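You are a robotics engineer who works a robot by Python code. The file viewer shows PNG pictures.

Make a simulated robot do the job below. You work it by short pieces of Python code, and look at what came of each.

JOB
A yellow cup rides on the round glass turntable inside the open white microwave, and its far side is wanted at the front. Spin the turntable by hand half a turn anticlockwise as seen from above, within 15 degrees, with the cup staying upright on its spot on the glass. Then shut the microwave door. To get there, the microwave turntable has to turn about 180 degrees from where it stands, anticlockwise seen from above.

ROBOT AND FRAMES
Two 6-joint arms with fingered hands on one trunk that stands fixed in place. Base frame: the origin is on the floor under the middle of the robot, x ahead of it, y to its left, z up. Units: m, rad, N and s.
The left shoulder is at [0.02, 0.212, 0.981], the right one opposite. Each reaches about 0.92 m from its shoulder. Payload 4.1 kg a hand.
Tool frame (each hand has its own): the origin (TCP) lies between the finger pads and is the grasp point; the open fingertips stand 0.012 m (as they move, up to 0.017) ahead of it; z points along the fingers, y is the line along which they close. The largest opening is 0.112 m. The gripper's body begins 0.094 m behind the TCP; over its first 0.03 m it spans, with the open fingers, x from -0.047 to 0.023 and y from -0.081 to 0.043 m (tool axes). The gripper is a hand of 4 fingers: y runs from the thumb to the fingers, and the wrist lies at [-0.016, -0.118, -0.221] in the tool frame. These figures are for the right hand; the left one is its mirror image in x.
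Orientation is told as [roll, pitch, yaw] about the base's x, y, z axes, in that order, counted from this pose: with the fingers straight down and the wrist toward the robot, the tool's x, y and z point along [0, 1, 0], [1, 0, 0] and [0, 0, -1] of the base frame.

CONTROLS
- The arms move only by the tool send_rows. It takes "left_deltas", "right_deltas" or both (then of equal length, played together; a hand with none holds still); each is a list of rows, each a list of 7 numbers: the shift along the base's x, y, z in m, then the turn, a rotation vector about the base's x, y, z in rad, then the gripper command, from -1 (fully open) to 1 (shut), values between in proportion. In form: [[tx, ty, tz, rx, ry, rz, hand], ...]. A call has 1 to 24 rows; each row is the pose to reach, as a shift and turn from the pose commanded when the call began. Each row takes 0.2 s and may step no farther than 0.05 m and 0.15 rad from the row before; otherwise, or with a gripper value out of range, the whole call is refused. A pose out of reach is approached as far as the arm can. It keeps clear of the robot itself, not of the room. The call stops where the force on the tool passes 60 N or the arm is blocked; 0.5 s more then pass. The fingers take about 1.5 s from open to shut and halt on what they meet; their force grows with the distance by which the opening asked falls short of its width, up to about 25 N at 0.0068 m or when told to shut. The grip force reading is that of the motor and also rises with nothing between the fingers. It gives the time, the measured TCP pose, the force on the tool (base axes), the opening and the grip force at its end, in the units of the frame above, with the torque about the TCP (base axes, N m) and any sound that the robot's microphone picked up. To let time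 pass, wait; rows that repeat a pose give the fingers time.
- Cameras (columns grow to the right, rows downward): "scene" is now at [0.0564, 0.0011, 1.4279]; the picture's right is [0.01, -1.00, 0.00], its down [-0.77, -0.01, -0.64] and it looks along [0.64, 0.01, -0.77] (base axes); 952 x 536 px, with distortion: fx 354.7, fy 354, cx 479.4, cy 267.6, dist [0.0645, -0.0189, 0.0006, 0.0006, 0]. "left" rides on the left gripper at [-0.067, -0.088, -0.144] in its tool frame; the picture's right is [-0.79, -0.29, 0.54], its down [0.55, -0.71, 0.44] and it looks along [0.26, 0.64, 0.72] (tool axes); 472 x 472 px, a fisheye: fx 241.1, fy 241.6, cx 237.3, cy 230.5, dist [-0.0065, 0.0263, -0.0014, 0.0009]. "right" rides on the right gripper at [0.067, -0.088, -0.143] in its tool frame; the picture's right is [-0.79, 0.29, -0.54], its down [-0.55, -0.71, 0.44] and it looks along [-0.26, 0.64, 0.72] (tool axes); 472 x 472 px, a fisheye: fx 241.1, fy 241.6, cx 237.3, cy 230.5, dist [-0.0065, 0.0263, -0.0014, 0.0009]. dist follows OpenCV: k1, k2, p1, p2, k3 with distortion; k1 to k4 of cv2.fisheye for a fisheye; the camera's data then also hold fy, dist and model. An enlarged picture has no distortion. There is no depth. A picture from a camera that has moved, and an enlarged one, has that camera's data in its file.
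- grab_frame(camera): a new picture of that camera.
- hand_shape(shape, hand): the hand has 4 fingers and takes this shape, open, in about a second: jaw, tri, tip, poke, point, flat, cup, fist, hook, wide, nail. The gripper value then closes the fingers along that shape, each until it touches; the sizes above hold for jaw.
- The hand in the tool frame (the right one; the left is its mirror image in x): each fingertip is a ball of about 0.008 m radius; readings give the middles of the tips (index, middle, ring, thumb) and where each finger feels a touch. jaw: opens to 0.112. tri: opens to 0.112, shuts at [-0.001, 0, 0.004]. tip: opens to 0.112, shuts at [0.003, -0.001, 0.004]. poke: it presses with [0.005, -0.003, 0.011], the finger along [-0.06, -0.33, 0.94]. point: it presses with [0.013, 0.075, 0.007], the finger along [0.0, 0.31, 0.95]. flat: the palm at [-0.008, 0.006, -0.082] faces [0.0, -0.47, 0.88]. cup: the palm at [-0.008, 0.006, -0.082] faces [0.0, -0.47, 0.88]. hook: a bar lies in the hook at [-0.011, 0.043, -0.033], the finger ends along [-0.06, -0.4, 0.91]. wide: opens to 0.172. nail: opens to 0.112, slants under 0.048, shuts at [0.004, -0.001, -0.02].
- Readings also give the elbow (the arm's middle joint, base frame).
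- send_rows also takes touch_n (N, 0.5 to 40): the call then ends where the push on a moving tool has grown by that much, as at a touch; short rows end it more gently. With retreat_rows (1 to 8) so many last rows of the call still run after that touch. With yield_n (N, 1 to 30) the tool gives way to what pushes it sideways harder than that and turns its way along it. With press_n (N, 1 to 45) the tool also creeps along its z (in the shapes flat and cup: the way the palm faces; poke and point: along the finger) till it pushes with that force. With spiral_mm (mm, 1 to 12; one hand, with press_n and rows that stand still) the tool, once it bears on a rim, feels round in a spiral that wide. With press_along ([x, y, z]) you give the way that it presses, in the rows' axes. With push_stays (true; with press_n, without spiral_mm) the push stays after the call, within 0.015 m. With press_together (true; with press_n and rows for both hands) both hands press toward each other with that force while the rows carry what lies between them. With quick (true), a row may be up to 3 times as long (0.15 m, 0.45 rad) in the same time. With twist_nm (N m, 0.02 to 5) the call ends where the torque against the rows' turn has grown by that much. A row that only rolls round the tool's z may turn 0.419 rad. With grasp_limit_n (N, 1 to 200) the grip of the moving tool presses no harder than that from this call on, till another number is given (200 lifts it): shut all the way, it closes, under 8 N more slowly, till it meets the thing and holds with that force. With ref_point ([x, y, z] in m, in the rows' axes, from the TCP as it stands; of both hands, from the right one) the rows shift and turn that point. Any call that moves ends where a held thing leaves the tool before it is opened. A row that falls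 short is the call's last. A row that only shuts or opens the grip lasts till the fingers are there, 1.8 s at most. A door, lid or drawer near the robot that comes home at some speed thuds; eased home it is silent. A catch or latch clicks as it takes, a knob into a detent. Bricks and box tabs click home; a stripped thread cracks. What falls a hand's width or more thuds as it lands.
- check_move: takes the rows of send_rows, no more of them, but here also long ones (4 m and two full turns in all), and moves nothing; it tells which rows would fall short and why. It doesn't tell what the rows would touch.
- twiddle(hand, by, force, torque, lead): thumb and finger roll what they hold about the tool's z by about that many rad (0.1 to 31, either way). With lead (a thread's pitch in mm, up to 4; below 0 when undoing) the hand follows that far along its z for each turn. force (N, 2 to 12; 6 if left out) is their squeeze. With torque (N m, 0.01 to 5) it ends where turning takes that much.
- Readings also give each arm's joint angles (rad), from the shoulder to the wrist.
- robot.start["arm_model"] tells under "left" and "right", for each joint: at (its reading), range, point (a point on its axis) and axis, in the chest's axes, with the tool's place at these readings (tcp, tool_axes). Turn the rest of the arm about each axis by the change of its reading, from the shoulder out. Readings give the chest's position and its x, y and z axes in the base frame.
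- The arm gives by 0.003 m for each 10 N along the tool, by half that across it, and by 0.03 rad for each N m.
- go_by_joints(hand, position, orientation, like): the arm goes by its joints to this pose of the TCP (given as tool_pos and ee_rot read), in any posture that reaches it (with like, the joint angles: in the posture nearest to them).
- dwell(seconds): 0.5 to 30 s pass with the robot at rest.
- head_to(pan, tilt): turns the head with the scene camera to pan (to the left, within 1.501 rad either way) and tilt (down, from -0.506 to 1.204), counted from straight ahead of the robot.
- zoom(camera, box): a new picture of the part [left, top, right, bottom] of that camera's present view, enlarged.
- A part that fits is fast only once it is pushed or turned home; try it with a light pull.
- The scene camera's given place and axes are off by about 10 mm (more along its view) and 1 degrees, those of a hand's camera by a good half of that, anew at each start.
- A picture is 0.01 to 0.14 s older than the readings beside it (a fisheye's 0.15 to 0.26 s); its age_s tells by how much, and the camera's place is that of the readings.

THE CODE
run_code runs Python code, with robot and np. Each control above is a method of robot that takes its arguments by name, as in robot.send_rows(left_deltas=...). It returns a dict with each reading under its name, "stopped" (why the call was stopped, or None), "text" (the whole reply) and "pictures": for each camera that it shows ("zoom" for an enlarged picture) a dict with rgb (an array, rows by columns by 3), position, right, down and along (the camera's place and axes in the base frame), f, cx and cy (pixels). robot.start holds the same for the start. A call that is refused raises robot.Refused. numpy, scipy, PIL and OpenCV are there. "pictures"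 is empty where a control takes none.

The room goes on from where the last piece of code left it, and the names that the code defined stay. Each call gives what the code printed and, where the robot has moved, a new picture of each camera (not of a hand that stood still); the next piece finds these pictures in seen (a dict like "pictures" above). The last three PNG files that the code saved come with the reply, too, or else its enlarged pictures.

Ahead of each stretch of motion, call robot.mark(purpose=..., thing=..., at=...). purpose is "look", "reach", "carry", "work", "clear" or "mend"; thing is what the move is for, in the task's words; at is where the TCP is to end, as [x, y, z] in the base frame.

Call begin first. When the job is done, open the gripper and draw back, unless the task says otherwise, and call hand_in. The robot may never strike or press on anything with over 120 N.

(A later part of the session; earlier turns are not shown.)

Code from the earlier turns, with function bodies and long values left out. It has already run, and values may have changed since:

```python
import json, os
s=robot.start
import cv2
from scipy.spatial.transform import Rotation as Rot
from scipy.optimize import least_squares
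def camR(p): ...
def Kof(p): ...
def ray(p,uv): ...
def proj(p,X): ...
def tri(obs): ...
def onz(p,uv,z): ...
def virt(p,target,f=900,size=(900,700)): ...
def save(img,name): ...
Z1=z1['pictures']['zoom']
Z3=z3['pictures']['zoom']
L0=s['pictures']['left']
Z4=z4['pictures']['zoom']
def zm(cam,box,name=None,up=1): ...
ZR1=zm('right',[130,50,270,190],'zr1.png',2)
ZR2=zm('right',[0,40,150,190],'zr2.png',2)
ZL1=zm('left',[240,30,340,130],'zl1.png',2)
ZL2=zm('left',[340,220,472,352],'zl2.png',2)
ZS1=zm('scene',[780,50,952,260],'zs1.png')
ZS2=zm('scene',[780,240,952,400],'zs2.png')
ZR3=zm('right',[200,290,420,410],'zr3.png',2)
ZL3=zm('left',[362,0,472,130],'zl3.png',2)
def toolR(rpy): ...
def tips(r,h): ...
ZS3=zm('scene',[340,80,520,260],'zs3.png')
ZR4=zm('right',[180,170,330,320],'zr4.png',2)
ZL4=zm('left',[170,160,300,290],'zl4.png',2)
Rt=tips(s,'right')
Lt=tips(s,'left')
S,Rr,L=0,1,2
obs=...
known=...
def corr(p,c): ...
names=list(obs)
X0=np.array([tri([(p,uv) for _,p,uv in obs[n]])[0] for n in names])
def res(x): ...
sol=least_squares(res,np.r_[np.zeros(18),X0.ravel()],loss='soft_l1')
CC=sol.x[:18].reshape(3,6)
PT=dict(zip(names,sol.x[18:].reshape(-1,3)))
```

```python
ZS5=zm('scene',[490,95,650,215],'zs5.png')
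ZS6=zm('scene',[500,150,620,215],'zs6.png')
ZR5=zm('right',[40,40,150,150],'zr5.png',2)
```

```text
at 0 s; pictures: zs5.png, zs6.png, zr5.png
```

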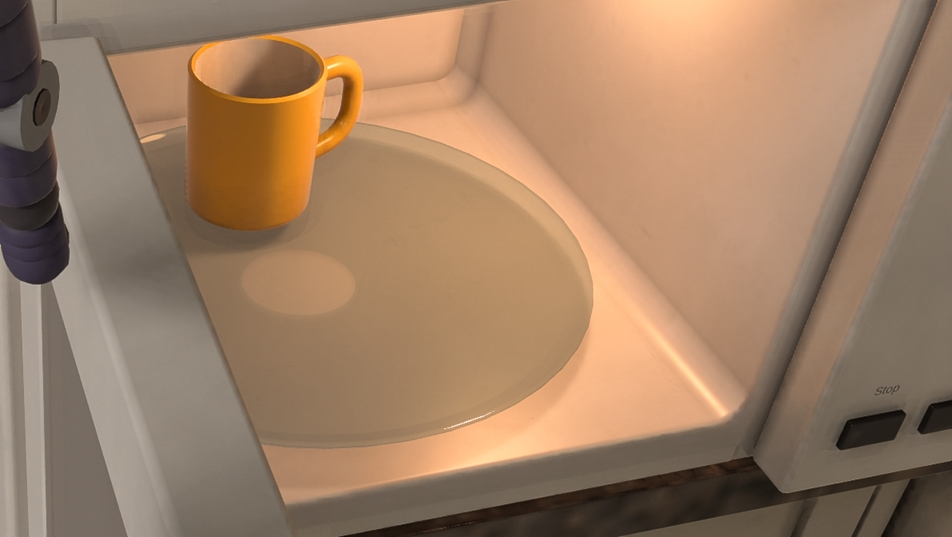

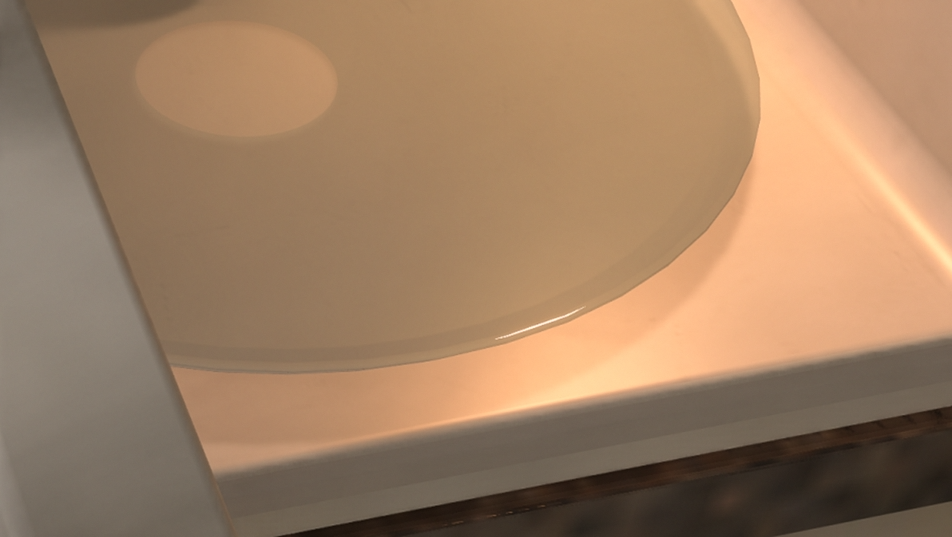

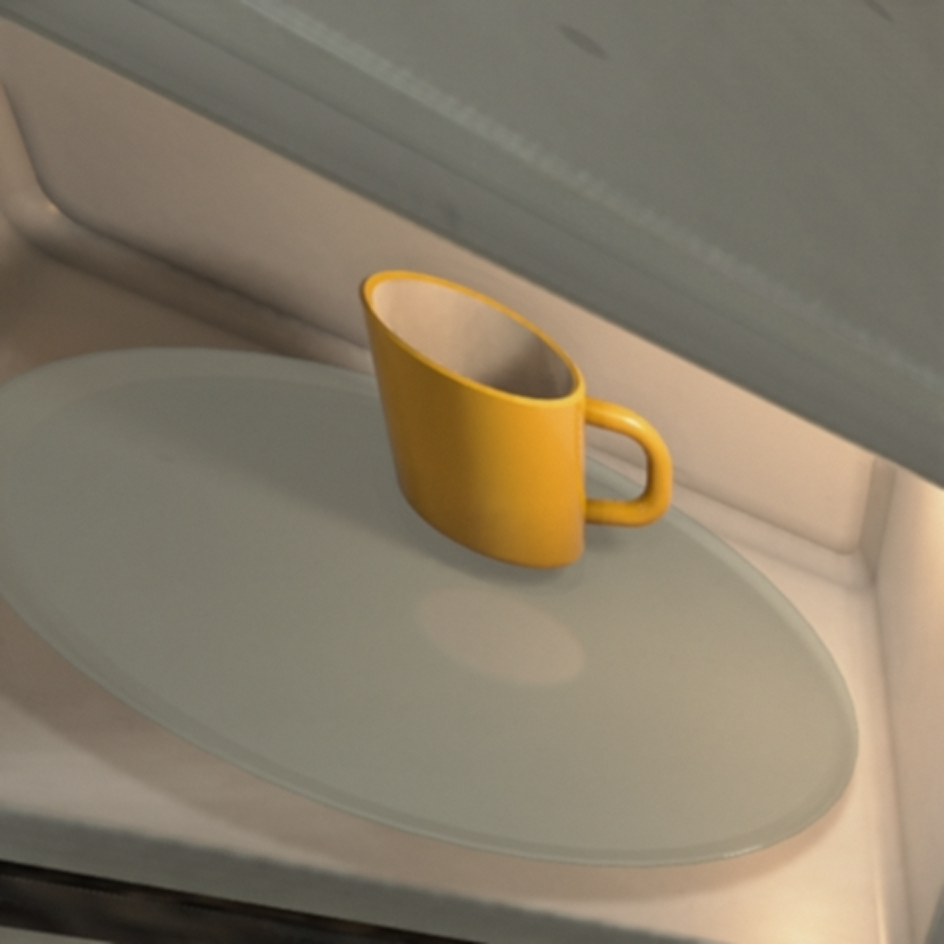

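```python
cS=lambda p:corr(p,CC[0]);cR=lambda p:corr(p,CC[1]);cL=lambda p:corr(p,CC[2])
def fitcirc(sets,x0):
    def r(x):
        o=[]
        for p,uvs in sets:
            P=onz(p,uvs,x[2]); o+=list(np.hypot(P[:,0]-x[0],P[:,1]-x[1])-x[3])
        return np.array(o)*1000
    so=least_squares(r,x0); return so.x,np.round(so.fun,1)
rim=[(cS(ZS5),[(593,290),(580,246),(545,201),(480,160),(400,131),(360,123),(160,122),(585,330),(550,377),(500,411),(440,434),(380,444),(320,447),(265,444)]),
(cS(ZS6),[(759,100),(752,155),(707,231),(668,267),(560,323),(420,361),(300,372),(175,366)]),
(cR(ZR5),[(858,740),(845,690),(790,600),(720,537),(600,462),(360,372),(260,353),(150,347),(60,360),(0,385),(0,597),(100,682),(200,747),(300,795),(400,831),(500,855),(620,866),(720,860),(800,830),(845,785)]),
(cR(ZR2),[(319,605),(330,650),(350,565),(430,547)]),
(cL(Z3),[(271,338),(264,313),(240,295),(215,293),(180,303),(145,322),(266,368),(252,400),(232,422)])]
x,r=fitcirc(rim,[.785,-.13,.965,.15]);print('rim',x,r);RIM=x
cuptop=[(cS(ZS5),[(188,66),(200,45),(260,36),(310,47),(327,72),(310,92),(260,103),(210,91)]),
(cR(ZR5),[(362,290),(375,273),(400,271),(470,290),(540,330),(575,365),(585,390),(550,405),(480,390),(420,355),(380,320)])]
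x,r=fitcirc(cuptop,[.85,-.1,1.04,.035]);print('cuptop',x,r);CUPT=x
cupb=[(cS(ZS5),[(195,212),(215,225),(245,230),(280,226),(302,213)]),(cR(ZR5),[(408,502),(440,531),(490,556),(540,567),(570,563)]),(cL(ZL4),[(350,135),(390,124),(425,92),(440,55)])]
x,r=fitcirc(cupb,[.85,-.1,.96,.035]);print('cupbot',x,r);CUPB=x
hub=[(cS(ZS6),[(133,78),(160,35),(230,22),(300,36),(338,80),(310,121),(240,138),(170,120)]),(cR(ZR5),[(418,610),(450,585),(520,598),(570,633),(585,662),(550,685),(480,672),(435,640)]),(cL(ZL4),[(540,38),(565,68),(540,122),(480,151),(448,122),(475,66)])]
x,r=fitcirc(hub,[.785,-.13,.955,.03]);print('hub',x,r)
yaw=np.arctan2(*(PT['dTR']-PT['dTL'])[:2]*[1,-1]);print(np.degrees(yaw))
U=np.array([np.cos(yaw),np.sin(yaw),0]);V=np.array([-np.sin(yaw),np.cos(yaw),0]);W=np.array([0,0,1.])
M=np.c_[U,V,W];O=np.array([RIM[0],RIM[1],0])
tom=lambda X:(np.array(X)-O)@M
frm=lambda m:np.array(m)@M.T+O
for n in PT: print(n,tom(PT[n]))
def T(name,*o):
    X,e=tri(o);print(name,X,tom(X),e);return X
T('cav TR',(cS(Z1),(692,110)),(cR(ZR1),(392,232)),(cL(ZL1),(292,488)))
T('cav BR',(cS(ZS5),(738,417)),(cR(ZR1),(225,778)))
T('body BR',(cS(ZS5),(752,456)),(cR(ZR1),(243,828)))
T('body top seam',(cS(Z1),(722,63)),(cR(ZR1),(456,145)),(cL(ZL1),(272,392)))
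T('panel TL front',(cS(Z1),(764,88)),(cR(ZR1),(504,250)),(cL(ZL1),(355,350)))
T('panel TL back',(cS(Z1),(737,68)),(cR(ZR1),(487,184)),(cL(ZL1),(292,377)))
T('panel TR front',(cS(Z1),(918,64)),(cR(ZR1),(826,412)),(cL(ZL1),(488,130)))
T('back corner R',(cS(ZS5),(474,95)),(cR(ZR5),(875,590)))
T('door top inner end',(cS(Z4),(560,244)),(cL(ZL2),(805,330)))
T('door top outer end',(cS(Z4),(486,255)),(cL(ZL2),(742,478)))
T('door bottom outer end',(cS(Z4),(419,498)),(cL(ZL2),(430,596)))
T('door top inner hinge',(cS(ZS3),(640,69)),(cL(ZL4),(182,99)))
T('body BL',(cS(ZS3),(588,442)),(cL(ZL4),(603,629)))
T('cup handle',(cS(ZS5),(355,90)),(cR(ZR5),(660,470)))
print(tom([CUPT[0],CUPT[1],CUPT[2]]),tom(CUPB[:3]))
```

```text
rim [ 0.7898 -0.1291  0.9653  0.1506] [ 0.7  0.7  1.2 -0.4 -0.7 -1.3  6.8 -0.1 -0.7 -0.2  0.6 -0.   0.1  0.6  0.5  0.9  1.   1.1 -0.   0.2  0.5  0.8 -1.1 -2.7  0.5  0.9  0.2 -0.6 -0.5
 -0.4 -0.6 -0.5  0.1 -1.7 -1.  -0.5  0.  -0.  -1.2 -0.8 -1.8 -1.9 -0.7 -1.5 -0.8 -0.4  1.   0.6  0.3 -0.4 -2.4  1.2  1.1  3.6 -0.2]
cuptop [ 0.8522 -0.1057  1.0387  0.0353] [-0.2  0.6 -2.6  0.5  0.7  0.9  1.8  0.3 -0.1  0.6  0.8  0.8  0.4 -0.3  0.1 -1.1  0.3 -1.8 -1.8]
cupbot [ 0.8485 -0.1063  0.9674  0.0317] [ 0.6  1.4  0.5  0.7  1.  -0.2 -1.5 -1.9 -1.2 -0.  -0.9  0.2  1.   0.2]
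hub [ 0.7871 -0.13    0.9552  0.03  ] [ 0.5  0.5 -0.8  0.5  0.3 -0.4  0.4  0.1 -0.6  0.6  0.7 -1.1 -0.3  0.2  0.8 -1.2 -0.1 -0.2  0.7 -0.6 -0.4  0.4]
15.128719942613802
dTL [-0.1969 -0.1924  1.1794]
dTR [-0.1969 -0.2748  1.1795]
dBR [-0.197 -0.275  1.146]
dBL [-0.1969 -0.1925  1.1459]
time [-0.1974 -0.2336  1.1223]
stop [-0.1978 -0.2121  0.9861]
start [-0.1977 -0.2557  0.9859]
knob [-0.2191 -0.2344  1.0829]
spA [-0.0416 -0.0052  1.2017]
spB [-0.0926 -0.0392  1.2018]
hub [-0.0043  0.0004  0.9554]
sc1 [-0.5435 -0.3311  0.9963]
sc2 [-0.6132 -0.3314  0.9964]
sh1 [-0.5302 -0.2472  0.9562]
sh2 [-0.6279 -0.2481  0.9562]
htop [-0.5378  0.2628  1.154 ]
seam [-0.5653  0.2259  1.1578]
rij [-0.439  -0.1707  1.2392]
rtj [-0.528  -0.1173  1.2201]
lij [-0.3888  0.2334  1.2824]
cav TR [ 0.6741 -0.3288  1.1746] [-0.1639 -0.1626  1.1746] [0.7, 1.2, 1.9]
cav BR [ 0.6773 -0.3332  0.9533] [-0.1619 -0.1676  0.9533] [0.8, 0.8]
body BR [ 0.6738 -0.3458  0.9323] [-0.1686 -0.1789  0.9323] [0.8, 0.8]
body top seam [ 0.6749 -0.3364  1.2016] [-0.1651 -0.1702  1.2016] [0.8, 0.8, 1.5]
panel TL front [ 0.6498 -0.3537  1.198 ] [-0.1939 -0.1803  1.198 ] [0.3, 0.1, 0.2]
panel TL back [ 0.6749 -0.3464  1.1988] [-0.1677 -0.1798  1.1988] [0.6, 0.2, 0.8]
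panel TR front [ 0.6778 -0.4571  1.1999] [-0.1938 -0.2874  1.1999] [0.9, 0.3, 0.6]
back corner R [ 0.9782 -0.2529  0.9578] [ 0.1495 -0.1687  0.9578] [0.4, 0.4]
door top inner end [ 0.1892 -0.0831  1.2004] [-0.5678  0.2011  1.2004] [0.2, 0.2]
door top outer end [ 0.185  -0.0592  1.2009] [-0.5657  0.2253  1.2009] [0.0, 0.0]
door bottom outer end [ 0.1845 -0.0589  0.9329] [-0.5661  0.2258  0.9329] [0.2, 0.2]
door top inner hinge [ 0.5693 -0.0191  1.1906] [-0.1842  0.1638  1.1906] [0.3, 0.3]
body BL [0.5824 0.015  0.9248] [-0.1626  0.1932  0.9248] [1.7, 1.7]
cup handle [ 0.882  -0.1633  1.011 ] [ 0.08   -0.0571  1.011 ] [0.4, 0.4]
[0.0663 0.0063 1.0387] [0.0626 0.0067 0.9674]
at 0 s; pictures: none, as the robot has not moved
```

```python
AM=s['arm_model'];CH=np.array(s['chest position'])
def fk(h,q):
    m=AM[h];Rm=np.eye(3);t=np.zeros(3);pts=[];axs=[]
    for i in range(7):
        p=np.array(m['point'][i]);a=np.array(m['axis'][i])
        pts.append(Rm@p+t+CH);axs.append(Rm@a)
        if np.linalg.norm(a)>0:
            Ri=Rot.from_rotvec(a/np.linalg.norm(a)*(q[i]-m['at'][i])).as_matrix()
            t=Rm@(p-Ri@p)+t;Rm=Rm@Ri
    return Rm@np.array(m['tcp'])+t+CH,Rm@np.array(m['tool_axes']).T,np.array(pts),np.array(axs)
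def ik(h,P,Rd,q0):
    idx=[0,1,3,4,5,6];rg=np.array(AM[h]['range'])[idx]
    def r(x):
        q=np.zeros(7);q[idx]=x;p,Rm,_,_=fk(h,q)
        return np.r_[p-P,0.3*Rot.from_matrix(Rm@Rd.T).as_rotvec()]
    so=least_squares(r,np.clip(np.array(q0)[idx],rg[:,0]+1e-4,rg[:,1]-1e-4),bounds=(rg[:,0],rg[:,1]))
    q=np.zeros(7);q[idx]=so.x;return q,np.linalg.norm(so.fun)
def Rtool(alpha,psi,roll=0):
    # alpha: tool z below horizontal; psi: heading relative to microwave depth axis; roll about heading
    return (Rot.from_euler('z',yaw+np.radians(psi))*Rot.from_euler('x',np.radians(roll))*Rot.from_euler('y',-np.radians(90-alpha))).as_matrix()@toolR([0,0,0])
qR=np.array(s['right_joint angles']);qL=np.array(s['left_joint angles'])
print(tom(fk('right',qR)[2]))
for al in (60,70,80):
  for psi in(10,-10):
    for th in (120,180,240):
        P=frm([.125*np.cos(np.radians(th)),.125*np.sin(np.radians(th)),.97])
        q,e=ik('right',P,Rtool(al,psi),qR);pts=tom(fk('right',q)[2])
        print(al,psi,th,np.round(q,2),round(e,4),'elb',np.round(pts[3],3),'j6',np.round(pts[5],3),'j7',np.round(pts[6],3))
```

```text
[[-0.7501  0.1738  0.8297]
 [-0.7645  0.1204  0.9811]
 [-0.8     0.0875  1.0818]
 [-0.8482  0.0037  1.3265]
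 [-0.7667 -0.0211  1.3726]
 [-0.5912 -0.1078  1.418 ]
 [-0.5571 -0.1326  1.3621]]
60 10 120 [-0.33  0.72  0.    1.54  0.27 -0.17 -0.61] 0.0 elb [-0.516  0.048  1.251] j6 [-0.269  0.055  1.103] j7 [-0.206  0.066  1.075]
60 10 180 [-0.1   0.55  0.    1.86 -0.46 -0.34 -0.02] 0.0 elb [-0.57  -0.017  1.27 ] j6 [-0.332 -0.053  1.103] j7 [-0.269 -0.042  1.075]
60 10 240 [ 0.14  0.73  0.    1.48 -1.37 -0.37  0.77] 0.0 elb [-0.534 -0.07   1.205] j6 [-0.269 -0.162  1.103] j7 [-0.206 -0.15   1.075]
60 -10 120 [-0.24  0.73  0.    1.77 -2.62  0.57  2.43] 0.0 elb [-0.513  0.025  1.241] j6 [-0.275  0.129  1.103] j7 [-0.212  0.118  1.075]
60 -10 180 [-0.23  0.56  0.    1.71  0.78 -0.38 -1.01] 0.0 elb [-0.563  0.011  1.276] j6 [-0.338  0.021  1.103] j7 [-0.274  0.009  1.075]
60 -10 240 [ 0.12  0.71  0.    1.29  2.31  0.06 -2.72] 0.0074 elb [-0.537 -0.065  1.213] j6 [-0.278 -0.08   1.099] j7 [-0.214 -0.093  1.072]
70 10 120 [-0.3   0.74  0.    1.52 -0.83  0.07  0.49] 0.0191 elb [-0.509  0.042  1.243] j6 [-0.229  0.045  1.148] j7 [-0.173  0.058  1.108]
70 10 180 [-0.12  0.55  0.    1.77 -0.7  -0.08  0.24] 0.0 elb [-0.567 -0.011  1.27 ] j6 [-0.306 -0.049  1.138] j7 [-0.248 -0.039  1.099]
70 10 240 [ 0.19  0.79  0.    1.23 -2.31 -0.41  1.69] 0.0 elb [-0.526 -0.083  1.185] j6 [-0.244 -0.157  1.138] j7 [-0.186 -0.147  1.099]
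70 -10 120 [-0.29  0.73  0.    1.69 -2.14  0.43  2.01] 0.0 elb [-0.512  0.04   1.245] j6 [-0.249  0.124  1.138] j7 [-0.192  0.114  1.099]
70 -10 180 [-0.04  0.55  0.    1.84 -2.6   0.28  2.29] 0.0 elb [-0.573 -0.03   1.265] j6 [-0.312  0.016  1.138] j7 [-0.254  0.006  1.099]
70 -10 240 [ 0.09  0.71  0.    1.46 -2.22  0.05  1.82] 0.0 elb [-0.533 -0.058  1.215] j6 [-0.249 -0.092  1.138] j7 [-0.192 -0.102  1.099]
80 10 120 [-0.36  0.79  0.    1.34 -0.55  0.35  0.25] 0.0 elb [-0.498  0.064  1.237] j6 [-0.212  0.065  1.167] j7 [-0.162  0.074  1.12 ]
80 10 180 [-0.19  0.62  0.    1.47 -0.21  0.33 -0.22] 0.0 elb [-0.546  0.005  1.262] j6 [-0.275 -0.043  1.167] j7 [-0.224 -0.034  1.12 ]
80 10 240 [-0.03  0.93  0.    0.67  0.06  0.81 -0.57] 0.0 elb [-0.47  -0.02   1.164] j6 [-0.212 -0.151  1.168] j7 [-0.162 -0.143  1.12 ]
80 -10 120 [-0.38  0.78  0.    1.51 -1.36  0.46  1.29] 0.0 elb [-0.502  0.068  1.242] j6 [-0.218  0.119  1.167] j7 [-0.168  0.11   1.12 ]
80 -10 180 [-0.16  0.57  0.    1.77 -1.59  0.29  1.39] 0.0 elb [-0.56  -0.002  1.269] j6 [-0.28   0.011  1.167] j7 [-0.23   0.002  1.12 ]
80 -10 240 [-0.09  0.81  0.    1.12 -0.56  0.46  0.26] 0.0 elb [-0.495 -0.008  1.207] j6 [-0.218 -0.098  1.167] j7 [-0.168 -0.107  1.12 ]
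at 0 s; pictures: none, as the robot has not moved
```

```python
robot.mark(purpose='reach',thing='glass turntable',at=frm([-0.075,0.10,0.975]).round(3).tolist())
r=robot.hand_shape(shape='poke',hand='right');print(r['text'])
ZS7=zm('scene',[740,30,952,260],'zs7.png')
```

```text
time_s: 1.6
left_tool_pos: [0.3179, 0.0307, 1.2408]
left_ee_rot: [-0.001, -0.001, -0.367]
left_contact_force: [-0.6, -1.4, 0.1]
left_torque: [-0.03, 0.04, 0.01]
left_width: 0.1117
left_grip_force: 0.1
left_shape: jaw
left_fingertips: [[-0.0116, 0.0632, 0.0038], [0.0113, 0.0638, 0.0044], [0.0339, 0.0634, -0.0002], [0.0004, -0.0646, 0.0025]]
left_joint angles: [-1.115, 0.038, 0.0, 1.644, -0.592, 1.293, 0.759]
left_elbow: [0.0445, 0.297, 1.3464]
right_tool_pos: [0.363, -0.413, 1.1966]
right_ee_rot: [0.001, 0.0, -0.368]
right_contact_force: [-0.5, -0.7, 0.6]
right_torque: [-0.02, 0.0, 0.01]
right_width: 0.0
right_grip_force: 0.2
right_shape: poke
right_fingertips: [[0.0054, 0.0063, 0.0043], [-0.0112, -0.0137, -0.0307], [-0.0273, -0.0178, -0.0357], [0.0121, 0.0014, -0.0424]]
right_joint angles: [-0.155, -0.234, 0.0, 1.716, -0.661, 1.138, 0.529]
right_elbow: [-0.0308, -0.3461, 1.3261]
chest position: [0.0004, -0.0005, 0.9811]
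chest axes: [[1.0, 0.0, 0.0], [0.0, 1.0, 0.0], [0.0, 0.0, 1.0]]
head pan, tilt: [0.012, 0.876]
at 2 s; pictures: scene, right, zs7.png
```

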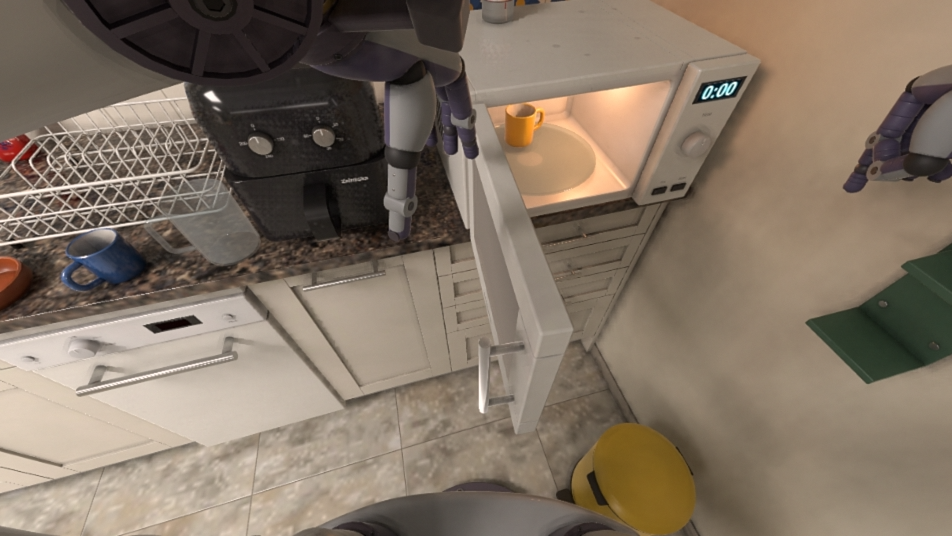

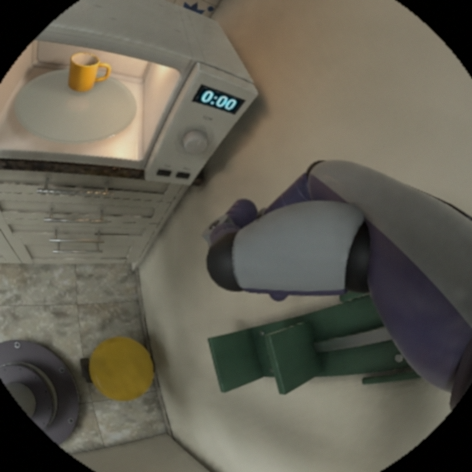

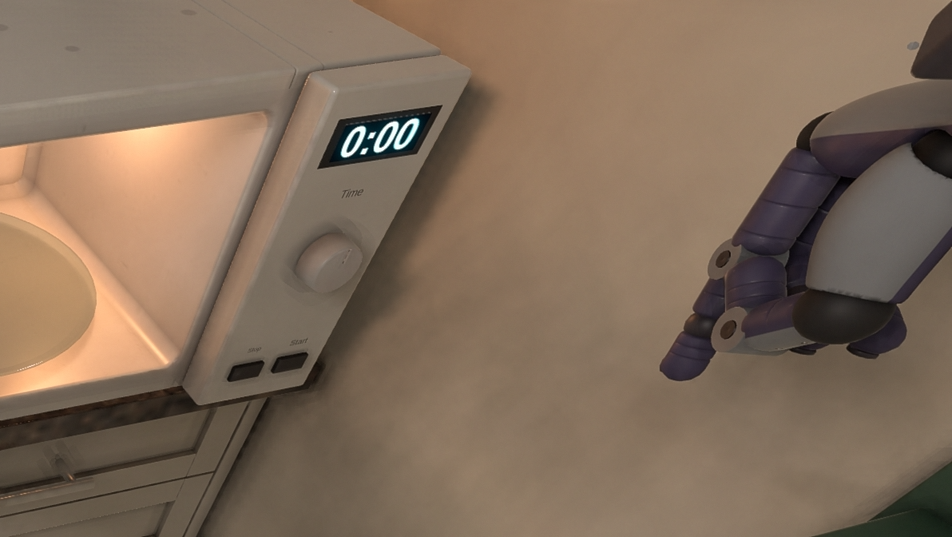

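```python
r0=r
ZR7=zm('right',[180,170,400,330],'zr7.png',2)
fs=robot.grab_frame(camera='scene')['pictures']['scene']
fl=robot.grab_frame(camera='left')['pictures']['left']
img=cv2.resize(fs['rgb'],None,fx=1.5,fy=1.5)
pl=fk('left',qL)[2]
for i,p in enumerate(list(pl[3:])+[L0['position']]):
    uv=proj(cS(fs),p)*1.5; print(i,p,uv,np.linalg.norm(p-cS(fs)['position']))
    if np.abs(uv).max()<3000: cv2.circle(img,tuple(int(a) for a in uv),6,(0,255,0),2)
save(img,'ov.png')
save(cv2.resize(fl['rgb'],None,fx=2,fy=2),'l.png')
```

```text
0 [0.0426 0.296  1.3448] [12721.6546 -2289.068 ] 0.32236188925097153
1 [0.0837 0.2262 1.3981] [9996.4324  273.8758] 0.24356056423696676
2 [0.2155 0.089  1.4625] [ 138.7165 -405.955 ] 0.19368813780320257
3 [0.2549 0.0739 1.4066] [420.2016 -70.1346] 0.2240268557774177
4 [0.2133 0.0007 1.3852] [676.0512  76.8877] 0.17289004400636768
at 2 s; pictures: zr7.png, ov.png, l.png
```

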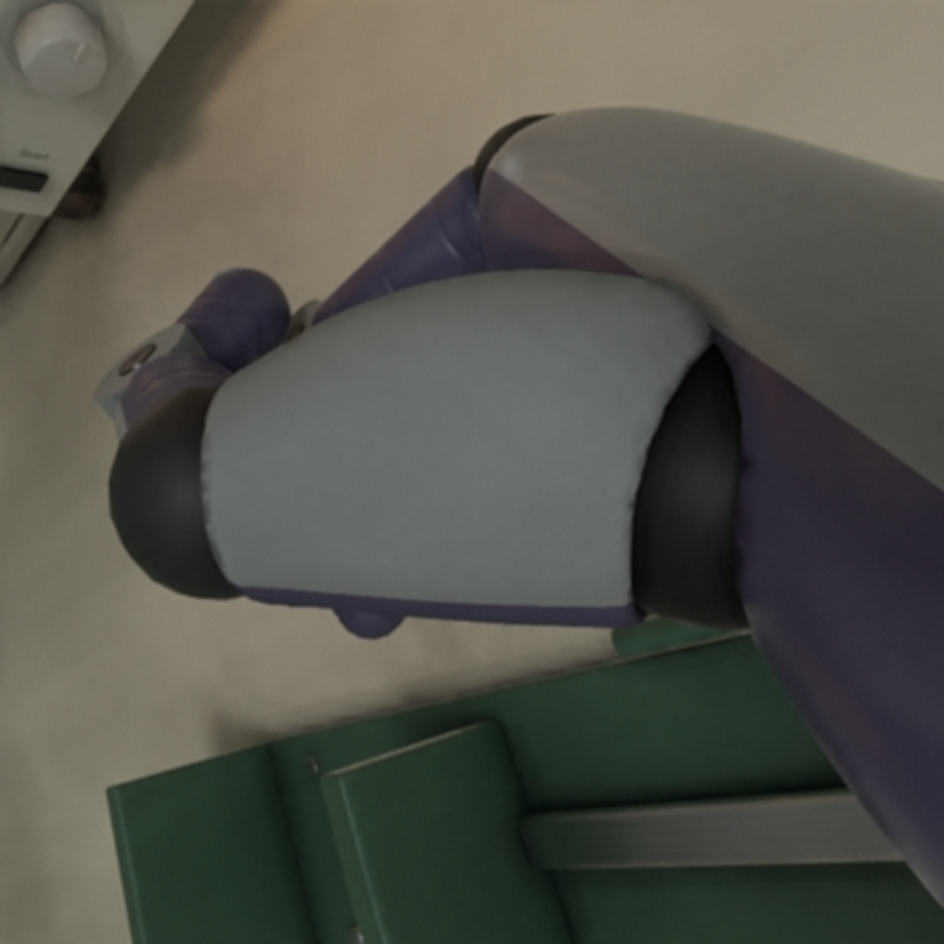

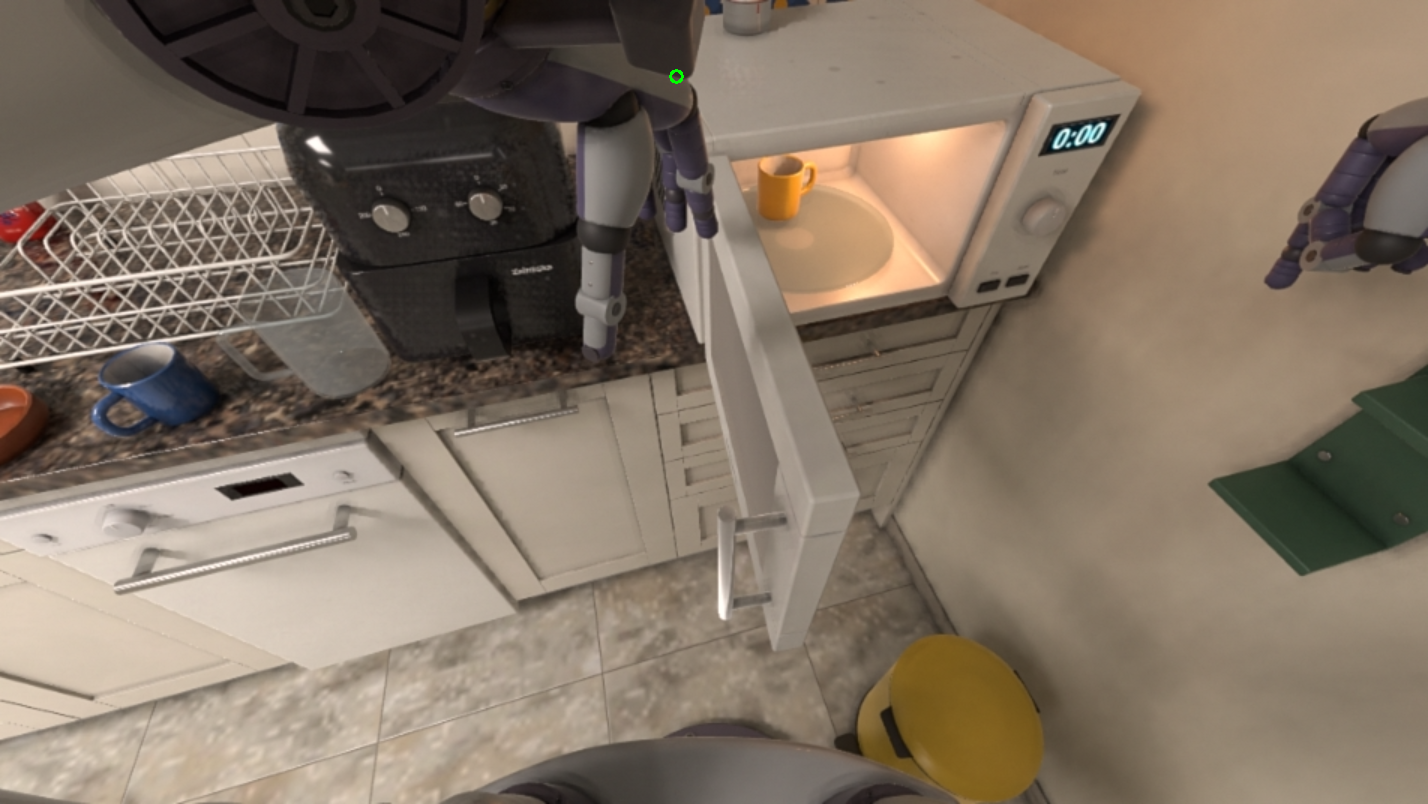

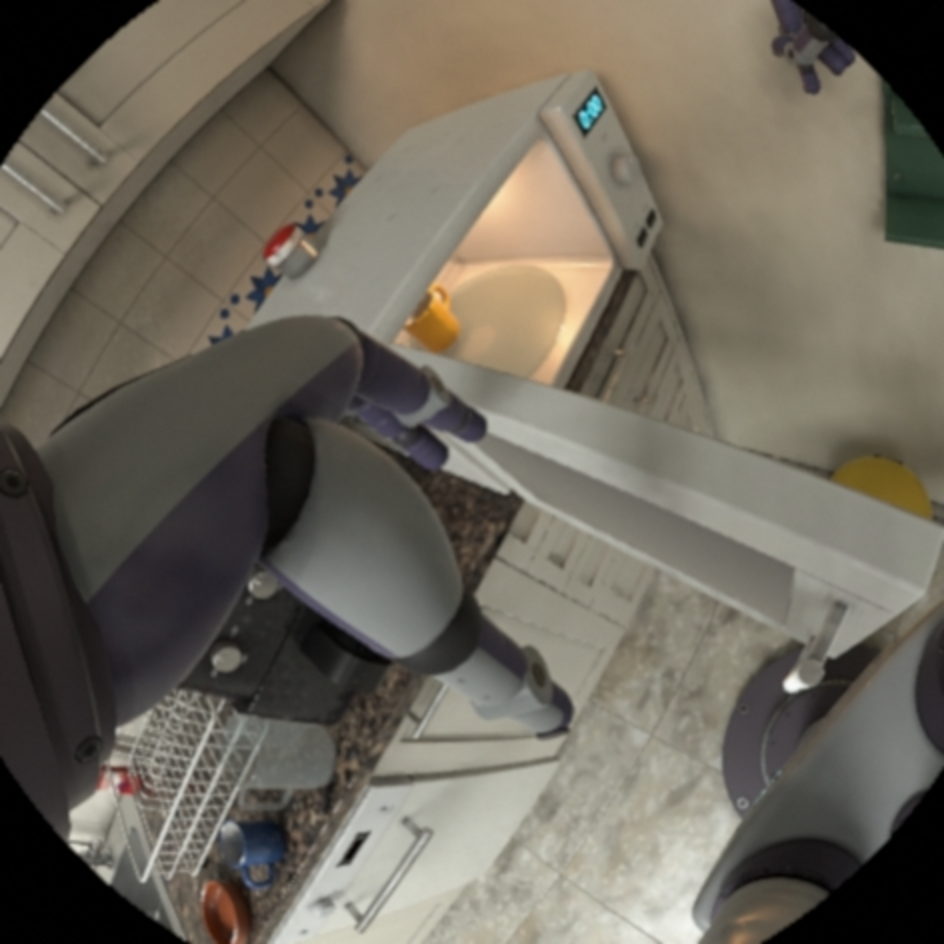

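```python
Pc=np.array(r0['right_tool_pos']);Rc=toolR(r0['right_ee_rot'])
for nm,o in dict(knuckle=[(cS(ZS7),(845,305)),(cR(ZR7),(215,495))],tj=[(cS(ZS7),(730,329)),(cR(ZR7),(137,358))],ij=[(cS(ZS7),(722,259)),(cR(ZR7),(298,328))],mcp=[(cS(ZS7),(828,135)),(cR(ZR7),(545,185))]).items():
    X,e=tri(o);print(nm,(X-Pc)@Rc,e)
_,_,pl,al=fk('left',qL)
d=ray(cS(fs),(213,3));c=cS(fs)['position']
tt=np.linalg.lstsq(np.c_[d,-al[5]],pl[5]-c,rcond=None)[0];print('disc along axis',tt,np.linalg.norm(c+tt[0]*d-pl[5]-tt[1]*al[5]))
cen=pl[5]+tt[1]*al[5]
for uv in [(213,82),(322,10),(62,0),(120,55),(290,55)]:
    d=ray(cS(fs),uv);X=c+d*((cen-c)@al[5])/(d@al[5]);print(np.linalg.norm(X-cen))
# sphere model, tool frame (right)
HS=np.array([[0.0054,0.0063,0.0043,0.008],[0.008,0.02,-0.03,0.012],[0.012,0.03,-0.06,0.013],[0.012,0.028,-0.085,0.016],[-0.012,0.028,-0.085,0.016],[-0.036,0.025,-0.085,0.016],
[-0.012,0.015,-0.028,0.014],[-0.036,0.01,-0.03,0.015],[-0.011,-0.014,-0.031,0.009],[-0.027,-0.018,-0.036,0.009],
[0.008,-0.046,-0.05,0.015],[0.015,-0.015,-0.03,0.013],[0.005,-0.04,-0.085,0.02],[-0.013,-0.02,-0.115,0.04],[-0.016,-0.05,-0.135,0.04],[-0.016,-0.08,-0.17,0.043],
[0.067,-0.088,-0.143,0.018],[0.075,-0.10,-0.16,0.025]])
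def spheres(h,q):
    P,Rm,pts,ax=fk(h,q);H=HS.copy()
    if h=='left':H[:,0]*=-1
    o=[np.r_[P+Rm@a[:3],a[3]] for a in H]
    o+=[np.r_[pts[6],.045],np.r_[pts[5]+.02*ax[5],.045],np.r_[pts[5]-.02*ax[5],.045]]
    for t in np.linspace(0,1,6)[:-1]: o.append(np.r_[pts[4]+(pts[5]-pts[4])*t,.048])
    for t in np.linspace(0.2,1,6): o.append(np.r_[pts[1]+(pts[3]-pts[1])*t,.055])
    return np.array(o)
def boxd(p,lo,hi):
    d=np.maximum(np.array(lo)-p,p-np.array(hi));return np.linalg.norm(np.maximum(d,0),axis=1)+np.minimum(d.max(1),0)
BX=dict(top=([-.168,-.29,1.175],[.2,.195,1.203]),left=([-.168,.165,.92],[.2,.195,1.2]),right=([-.168,-.29,.92],[.2,-.165,1.2]),panel=([-.197,-.29,.93],[-.16,-.178,1.2]),knob=([-.222,-.26,1.04],[-.19,-.21,1.095]),
 door1=([-.3,.165,.93],[-.17,.21,1.2]),door2=([-.43,.176,.93],[-.3,.22,1.2]),door3=([-.57,.187,.93],[-.43,.23,1.2]),wall=([-1,-.5,0],[1,-.333,2]),shelf=([-.63,-.333,.95],[-.53,-.247,1.075]),shelf2=([-.63,-.333,.95],[-.53,-.29,1.35]),floor=([-.168,-.2,.9],[.2,.2,.951]))
def clear(q,cupang=None,h='right',skip=()):
    Sp=spheres(h,q);p=tom(Sp[:,:3]);o={}
    for k,(lo,hi) in BX.items():
        if k in skip: continue
        d=boxd(p,lo,hi)-Sp[:,3]
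        if k=='floor': d[0]=1
        o[k]=(d.min(),int(d.argmin()))
    d=np.hypot(np.maximum(np.hypot(p[:,0],p[:,1])-.15,0),np.maximum(p[:,2]-.967,0))-Sp[:,3];d[0]=1;o['glass']=(d.min(),int(d.argmin()))
    if cupang is not None:
        a=np.radians(cupang);dd=[]
        for cc,rr in(((.065*np.cos(a),.065*np.sin(a)),.036),((.098*np.cos(a-.7),.098*np.sin(a-.7)),.012)):
            dd.append(np.hypot(np.maximum(np.hypot(p[:,0]-cc[0],p[:,1]-cc[1])-rr,0),np.maximum(p[:,2]-1.04,0))-Sp[:,3])
        d=np.minimum(*dd);o['cup']=(d.min(),int(d.argmin()))
    return o
def sig(h,q):
    P,Rm,pts,ax=fk(h,q);J=np.array([np.r_[np.cross(ax[i],P-pts[i]),.3*ax[i]] for i in(0,1,3,4,5,6)]).T
    return np.linalg.svd(J)[1][-1]*np.sign(np.linalg.det(J))
TIP=np.array([0.0054,0.0063,0.0043])
def pose(th,rad,z,al,psi,roll=0):
    Rm=Rtool(al,psi,roll);return frm([rad*np.cos(np.radians(th)),rad*np.sin(np.radians(th)),z])-Rm@TIP,Rm
print('sig start',sig('right',qR))
def worst(o,n=3): return ' '.join(f'{k}:{v[0]*1000:.0f}({v[1]})' for k,v in sorted(o.items(),key=lambda kv:kv[1][0])[:n])
for al in (55,62,70,76):
  for psi in(-25,-12,0,12,25):
    for th in (135,180,225):
        P,Rm=pose(th,.122,.968,al,psi)
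        outs=[]
        for q0 in([-.2,.6,0,1.7,-1.7,.6,1.5],[-.2,.6,0,1.7,-.3,-.6,0]):
            q,e=ik('right',P,Rm,q0)
            outs.append(f"{np.round(q[4:],2)} e{e*1000:.0f} s{sig('right',q):.3f} {worst(clear(q,th-40),2)}")
        print(al,psi,th,' | '.join(outs))
```

```text
knuckle [ 0.0203 -0.0387 -0.0612] [14.6, 14.6]
tj [ 0.0322 -0.0158 -0.0387] [16.9, 16.9]
ij [ 0.0159  0.027  -0.037 ] [2.6, 2.6]
mcp [ 0.0087  0.0361 -0.0859] [1.0, 1.0]
disc along axis [ 0.1026 -0.1018] 0.0009371446944049129
0.019164812237122256
0.01979486535377998
0.02219004680724603
0.021559459116608577
0.017009677860405345
sig start 0.09072025854758861
55 -25 135 [-2.44  0.96  2.48] e0 s0.103 door1:-50(20) door2:-40(20) | [ 1.1  -0.82 -1.08] e0 s-0.075 door1:-49(19) door2:-38(19)
55 -25 180 [-2.67  0.89  2.56] e0 s0.101 door1:0(17) glass:4(11) | [ 0.91 -0.76 -0.95] e0 s-0.070 door1:0(17) glass:4(11)
55 -25 225 [-2.81  0.67  2.57] e0 s0.085 glass:4(11) floor:16(10) | [ 0.86 -0.55 -1.03] e0 s-0.051 glass:4(11) floor:16(10)
55 -12 135 [-2.81  0.74  2.6 ] e0 s0.094 door1:-43(17) door2:2(20) | [ 0.82 -0.62 -0.93] e0 s-0.059 door1:-43(17) glass:6(11)
55 -12 180 [-2.86  0.66  2.58] e25 s0.083 glass:11(11) door1:17(17) | [ 0.55 -0.58 -0.74] e0 s-0.059 glass:5(11) floor:20(11)
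55 -12 225 [-2.86  0.41  2.51] e42 s0.057 cup:14(2) glass:15(11) | [ 0.37 -0.39 -0.67] e0 s-0.043 glass:4(11) floor:16(10)
55 0 135 [-2.86  0.52  2.54] e38 s0.071 door1:-44(17) door2:16(20) | [ 0.4  -0.48 -0.65] e0 s-0.053 door1:-16(17) glass:5(11)
55 0 180 [-2.86  0.41  2.47] e67 s0.055 cup:19(1) glass:23(11) | [ 0.04 -0.49 -0.39] e0 s-0.062 glass:6(11) floor:20(11)
55 0 225 [-0.36 -0.39 -0.08] e0 s-0.054 glass:4(11) floor:16(10) | [-0.36 -0.39 -0.08] e0 s-0.054 glass:4(11) floor:16(10)
55 12 135 [-2.86  0.25  2.43] e79 s0.037 door1:-33(17) glass:27(11) | [-0.21 -0.45 -0.2 ] e0 s-0.062 glass:4(11) floor:16(10)
55 12 180 [-0.58 -0.51  0.04] e0 s-0.064 glass:7(11) floor:20(11) | [-0.58 -0.51  0.04] e0 s-0.064 glass:7(11) floor:20(11)
55 12 225 [-1.07 -0.5   0.44] e0 s-0.053 right:2(13) glass:4(11) | [-1.07 -0.5   0.44] e0 s-0.053 right:2(13) glass:4(11)
55 25 135 [-0.92 -0.52  0.29] e0 s-0.059 glass:4(11) floor:16(10) | [-0.92 -0.52  0.29] e0 s-0.059 glass:4(11) floor:16(10)
55 25 180 [-1.23 -0.62  0.47] e0 s-0.062 glass:7(11) floor:20(11) | [-1.23 -0.62  0.47] e0 s-0.062 glass:7(11) floor:20(11)
55 25 225 [-1.66 -0.7   0.87] e0 s-0.057 panel:-21(14) right:-16(13) | [-1.66 -0.7   0.87] e0 s-0.057 panel:-21(14) right:-16(13)
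62 -25 135 [-2.26  0.82  2.33] e0 s0.087 door1:-48(20) door2:-23(20) | [ 1.37 -0.71 -1.36] e0 s-0.066 door1:-38(19) door2:-26(20)
62 -25 180 [-2.49  0.73  2.42] e0 s0.084 door1:5(17) glass:8(11) | [ 1.21 -0.61 -1.27] e0 s-0.056 door1:5(17) glass:8(11)
62 -25 225 [-2.59  0.52  2.38] e0 s0.066 glass:8(11) floor:24(11) | [ 1.34 -0.4  -1.54] e0 s-0.037 glass:8(11) floor:24(11)
62 -12 135 [-2.61  0.59  2.44] e0 s0.074 door1:-45(17) door2:8(20) | [ 1.22 -0.46 -1.36] e0 s-0.042 door1:-45(17) glass:9(11)
62 -12 180 [-2.86  0.48  2.56] e5 s0.063 glass:10(11) floor:26(11) | [ 0.97 -0.36 -1.19] e0 s-0.032 glass:9(11) floor:24(11)
62 -12 225 [-2.86  0.24  2.49] e20 s0.036 glass:14(11) cup:22(2) | [ 1.62 -0.08 -1.97] e0 s-0.008 glass:8(11) floor:24(11)
62 0 135 [-2.86  0.35  2.51] e17 s0.049 door1:-28(17) glass:14(11) | [ 1.01 -0.22 -1.29] e0 s-0.017 door1:-16(17) glass:9(11)
62 0 180 [-2.86  0.23  2.44] e44 s0.034 glass:21(11) cup:22(2) | [ 0.35 -0.22 -0.69] e0 s-0.023 glass:9(11) floor:24(11)
62 0 225 [-0.37 -0.17 -0.05] e0 s-0.027 glass:8(11) right:20(13) | [-0.37 -0.17 -0.05] e0 s-0.027 glass:8(11) right:20(13)
62 12 135 [-0.1  -0.2  -0.29] e0 s-0.030 glass:8(11) door1:21(17) | [-0.1  -0.2  -0.29] e0 s-0.030 glass:8(11) door1:21(17)
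62 12 180 [-0.66 -0.31  0.14] e0 s-0.042 glass:10(11) floor:24(11) | [-0.66 -0.31  0.14] e0 s-0.042 glass:10(11) floor:24(11)
62 12 225 [-1.36 -0.37  0.73] e0 s-0.036 right:3(14) panel:6(18) | [-1.36 -0.37  0.73] e0 s-0.036 right:3(14) panel:6(18)
62 25 135 [-1.13 -0.36  0.52] e0 s-0.040 glass:8(11) floor:24(11) | [-1.13 -0.36  0.52] e0 s-0.040 glass:8(11) floor:24(11)
62 25 180 [-1.46 -0.49  0.71] e0 s-0.047 glass:10(11) floor:24(11) | [-1.46 -0.49  0.71] e0 s-0.047 glass:10(11) floor:24(11)
62 25 225 [-1.93 -0.65  1.15] e0 s-0.049 panel:-25(18) right:-23(14) | [-1.93 -0.65  1.15] e0 s-0.049 panel:-25(18) right:-23(14)
70 -25 135 [-1.98  0.7   2.09] e0 s0.070 door1:-33(20) door2:-9(19) | [ 1.72 -0.66 -1.74] e0 s-0.065 door1:-36(20) door2:-17(20)
70 -25 180 [-2.19  0.59  2.16] e0 s0.065 door1:11(17) glass:13(11) | [ 1.65 -0.53 -1.74] e0 s-0.053 door1:11(17) glass:13(11)
70 -25 225 [-2.16  0.42  2.  ] e0 s0.047 glass:13(11) cup:26(11) | [ 1.97 -0.39 -2.19] e0 s-0.044 glass:13(11) cup:26(11)
70 -12 135 [-2.25  0.46  2.12] e0 s0.054 door1:-47(17) glass:13(11) | [ 1.81 -0.4  -1.99] e0 s-0.043 door1:-47(17) glass:13(11)
70 -12 180 [-2.55  0.33  2.27] e0 s0.044 glass:13(11) floor:29(11) | [ 1.86 -0.25 -2.13] e0 s-0.029 glass:13(11) floor:29(11)
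70 -12 225 [-2.57  0.11  2.2 ] e0 s0.020 glass:13(11) right:25(5) | [-2.57  0.11  2.2 ] e0 s0.020 glass:13(11) right:25(5)
70 0 135 [-2.65  0.19  2.3 ] e0 s0.030 door1:-16(17) glass:13(11) | [ 2.32 -0.15 -2.67] e0 s-0.024 door1:-16(17) glass:13(11)
70 0 180 [-2.86  0.05  2.42] e17 s0.011 glass:18(11) cup:24(2) | [ 0.59 -0.05 -0.95] e27 s-0.000 glass:6(11) floor:18(11)
70 0 225 [-0.89 -0.02  0.46] e0 s-0.008 glass:13(11) right:20(13) | [-0.18  0.13 -0.23] e0 s0.014 glass:13(11) right:20(13)
70 12 135 [-0.27  0.03 -0.11] e9 s-0.000 glass:14(11) door1:27(17) | [-0.27  0.03 -0.11] e9 s-0.000 glass:14(11) door1:27(17)
70 12 180 [-1.04 -0.14  0.52] e0 s-0.020 glass:13(11) floor:29(11) | [-1.04 -0.14  0.52] e0 s-0.020 glass:13(11) floor:29(11)
70 12 225 [-2.07 -0.35  1.41] e0 s-0.028 right:-1(14) panel:0(18) | [-2.07 -0.35  1.41] e0 s-0.028 right:-1(14) panel:0(18)
70 25 135 [-1.75 -0.27  1.11] e0 s-0.023 glass:13(11) cup:22(7) | [-1.75 -0.27  1.11] e0 s-0.023 glass:13(11) cup:22(7)
70 25 180 [-1.93 -0.42  1.17] e0 s-0.037 glass:13(11) floor:29(11) | [-1.93 -0.42  1.17] e0 s-0.037 glass:13(11) floor:29(11)
70 25 225 [-2.32 -0.69  1.53] e0 s-0.048 panel:-30(18) right:-23(14) | [-2.32 -0.69  1.53] e0 s-0.048 panel:-30(18) right:-23(14)
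76 -25 135 [-1.71  0.65  1.84] e0 s0.060 door1:-25(17) left:-10(16) | [ 1.97 -0.69 -2.01] e0 s-0.071 door1:-33(20) left:-10(16)
76 -25 180 [-1.88  0.54  1.88] e0 s0.054 glass:16(11) door1:17(17) | [ 1.97 -0.55 -2.08] e0 s-0.060 glass:16(11) door1:17(17)
76 -25 225 [-1.7   0.41  1.58] e0 s0.039 glass:16(11) cup:25(11) | [ 2.28 -0.48 -2.51] e0 s-0.057 glass:16(11) cup:25(11)
76 -12 135 [-1.85  0.42  1.76] e0 s0.043 door1:-44(17) left:12(16) | [ 2.16 -0.46 -2.35] e0 s-0.055 door1:-44(17) left:12(16)
76 -12 180 [-2.05  0.29  1.83] e0 s0.034 glass:16(11) cup:24(2) | [ 2.3  -0.32 -2.58] e0 s-0.043 glass:16(11) cup:24(2)
76 -12 225 [-1.52  0.2   1.23] e0 s0.017 glass:16(11) right:23(5) | [-1.52  0.2   1.23] e0 s0.017 glass:16(11) right:23(5)
76 0 135 [-1.91  0.2   1.63] e0 s0.023 door1:-16(17) glass:16(11) | [-1.91  0.2   1.63] e0 s0.023 door1:-16(17) glass:16(11)
76 0 180 [-2.22  0.05  1.8 ] e0 s0.011 glass:16(11) cup:25(2) | [-2.22  0.05  1.8 ] e0 s0.011 glass:16(11) cup:25(2)
76 0 225 [-2.84 -0.3   2.31] e0 s-0.033 glass:16(11) right:18(14) | [-0.25  0.31 -0.15] e0 s0.035 glass:16(11) right:18(14)
76 12 135 [-0.62  0.15  0.25] e0 s0.010 door1:15(17) glass:16(11) | [-0.62  0.15  0.25] e0 s0.010 door1:15(17) glass:16(11)
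76 12 180 [-2.25 -0.19  1.65] e0 s-0.014 glass:16(11) cup:25(2) | [-2.25 -0.19  1.65] e0 s-0.014 glass:16(11) cup:25(2)
76 12 225 [-2.6  -0.49  1.94] e0 s-0.043 right:-1(14) panel:0(18) | [-2.6  -0.49  1.94] e0 s-0.043 right:-1(14) panel:0(18)
76 25 135 [-2.47 -0.38  1.81] e0 s-0.034 top:14(20) glass:16(11) | [-2.47 -0.38  1.81] e0 s-0.034 top:14(20) glass:16(11)
76 25 180 [-2.38 -0.48  1.62] e0 s-0.043 glass:16(11) cup:27(2) | [-2.38 -0.48  1.62] e0 s-0.043 glass:16(11) cup:27(2)
76 25 225 [-2.58 -0.8   1.8 ] e0 s-0.048 right:-25(18) panel:-24(18) | [-2.58 -0.8   1.8 ] e0 s-0.048 right:-25(18) panel:-24(18)
at 2 s; pictures: none, as the robot has not moved
```

```python
X,e=tri([(cS(ZS1),(845,293)),(cL(ZL3),(640,215)),(cR(ZR3),(225,295))]);print('jaw knuckle',(X-Pc)@Rc,e)
c=(cS(ZS7)['position']-Pc)@Rc
for nm,uv,ys in(('knuckle',(845,305),(-.05,-.046,-.04)),('tj',(730,329),(-.03,-.02,-.01)),('ttip',(755,280),(0.0014,)),('itip',(683,359),(.0063,)),('tlow',(775,352),(-.04,-.03,-.02)),('ringtip',(868,343),(-.0178,))):
    d=ray(cS(ZS7),uv)@Rc
    print(nm,[np.round(c+d*(y-c[1])/d[1],4).tolist() for y in ys])
ZL8=zm('left',[372,0,442,60],'zl8.png',2)
ZS8=zm('scene',[830,110,952,200],'zs8.png')
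```

```text
jaw knuckle [ 0.0053 -0.0502 -0.0587] [0.4, 0.4, 0.1]
knuckle [[0.0103, -0.05, -0.0619], [0.0077, -0.046, -0.06], [0.0037, -0.04, -0.0572]]
tj [[0.0225, -0.03, -0.0349], [0.0165, -0.02, -0.0297], [0.0106, -0.01, -0.0245]]
ttip [[0.0108, 0.0014, -0.0412]]
itip [[0.0068, 0.0063, 0.002]]
tlow [[0.0092, -0.04, -0.0342], [0.0027, -0.03, -0.0289], [-0.0037, -0.02, -0.0235]]
ringtip [[-0.0287, -0.0178, -0.0332]]
at 2 s; pictures: zl8.png, zs8.png
```

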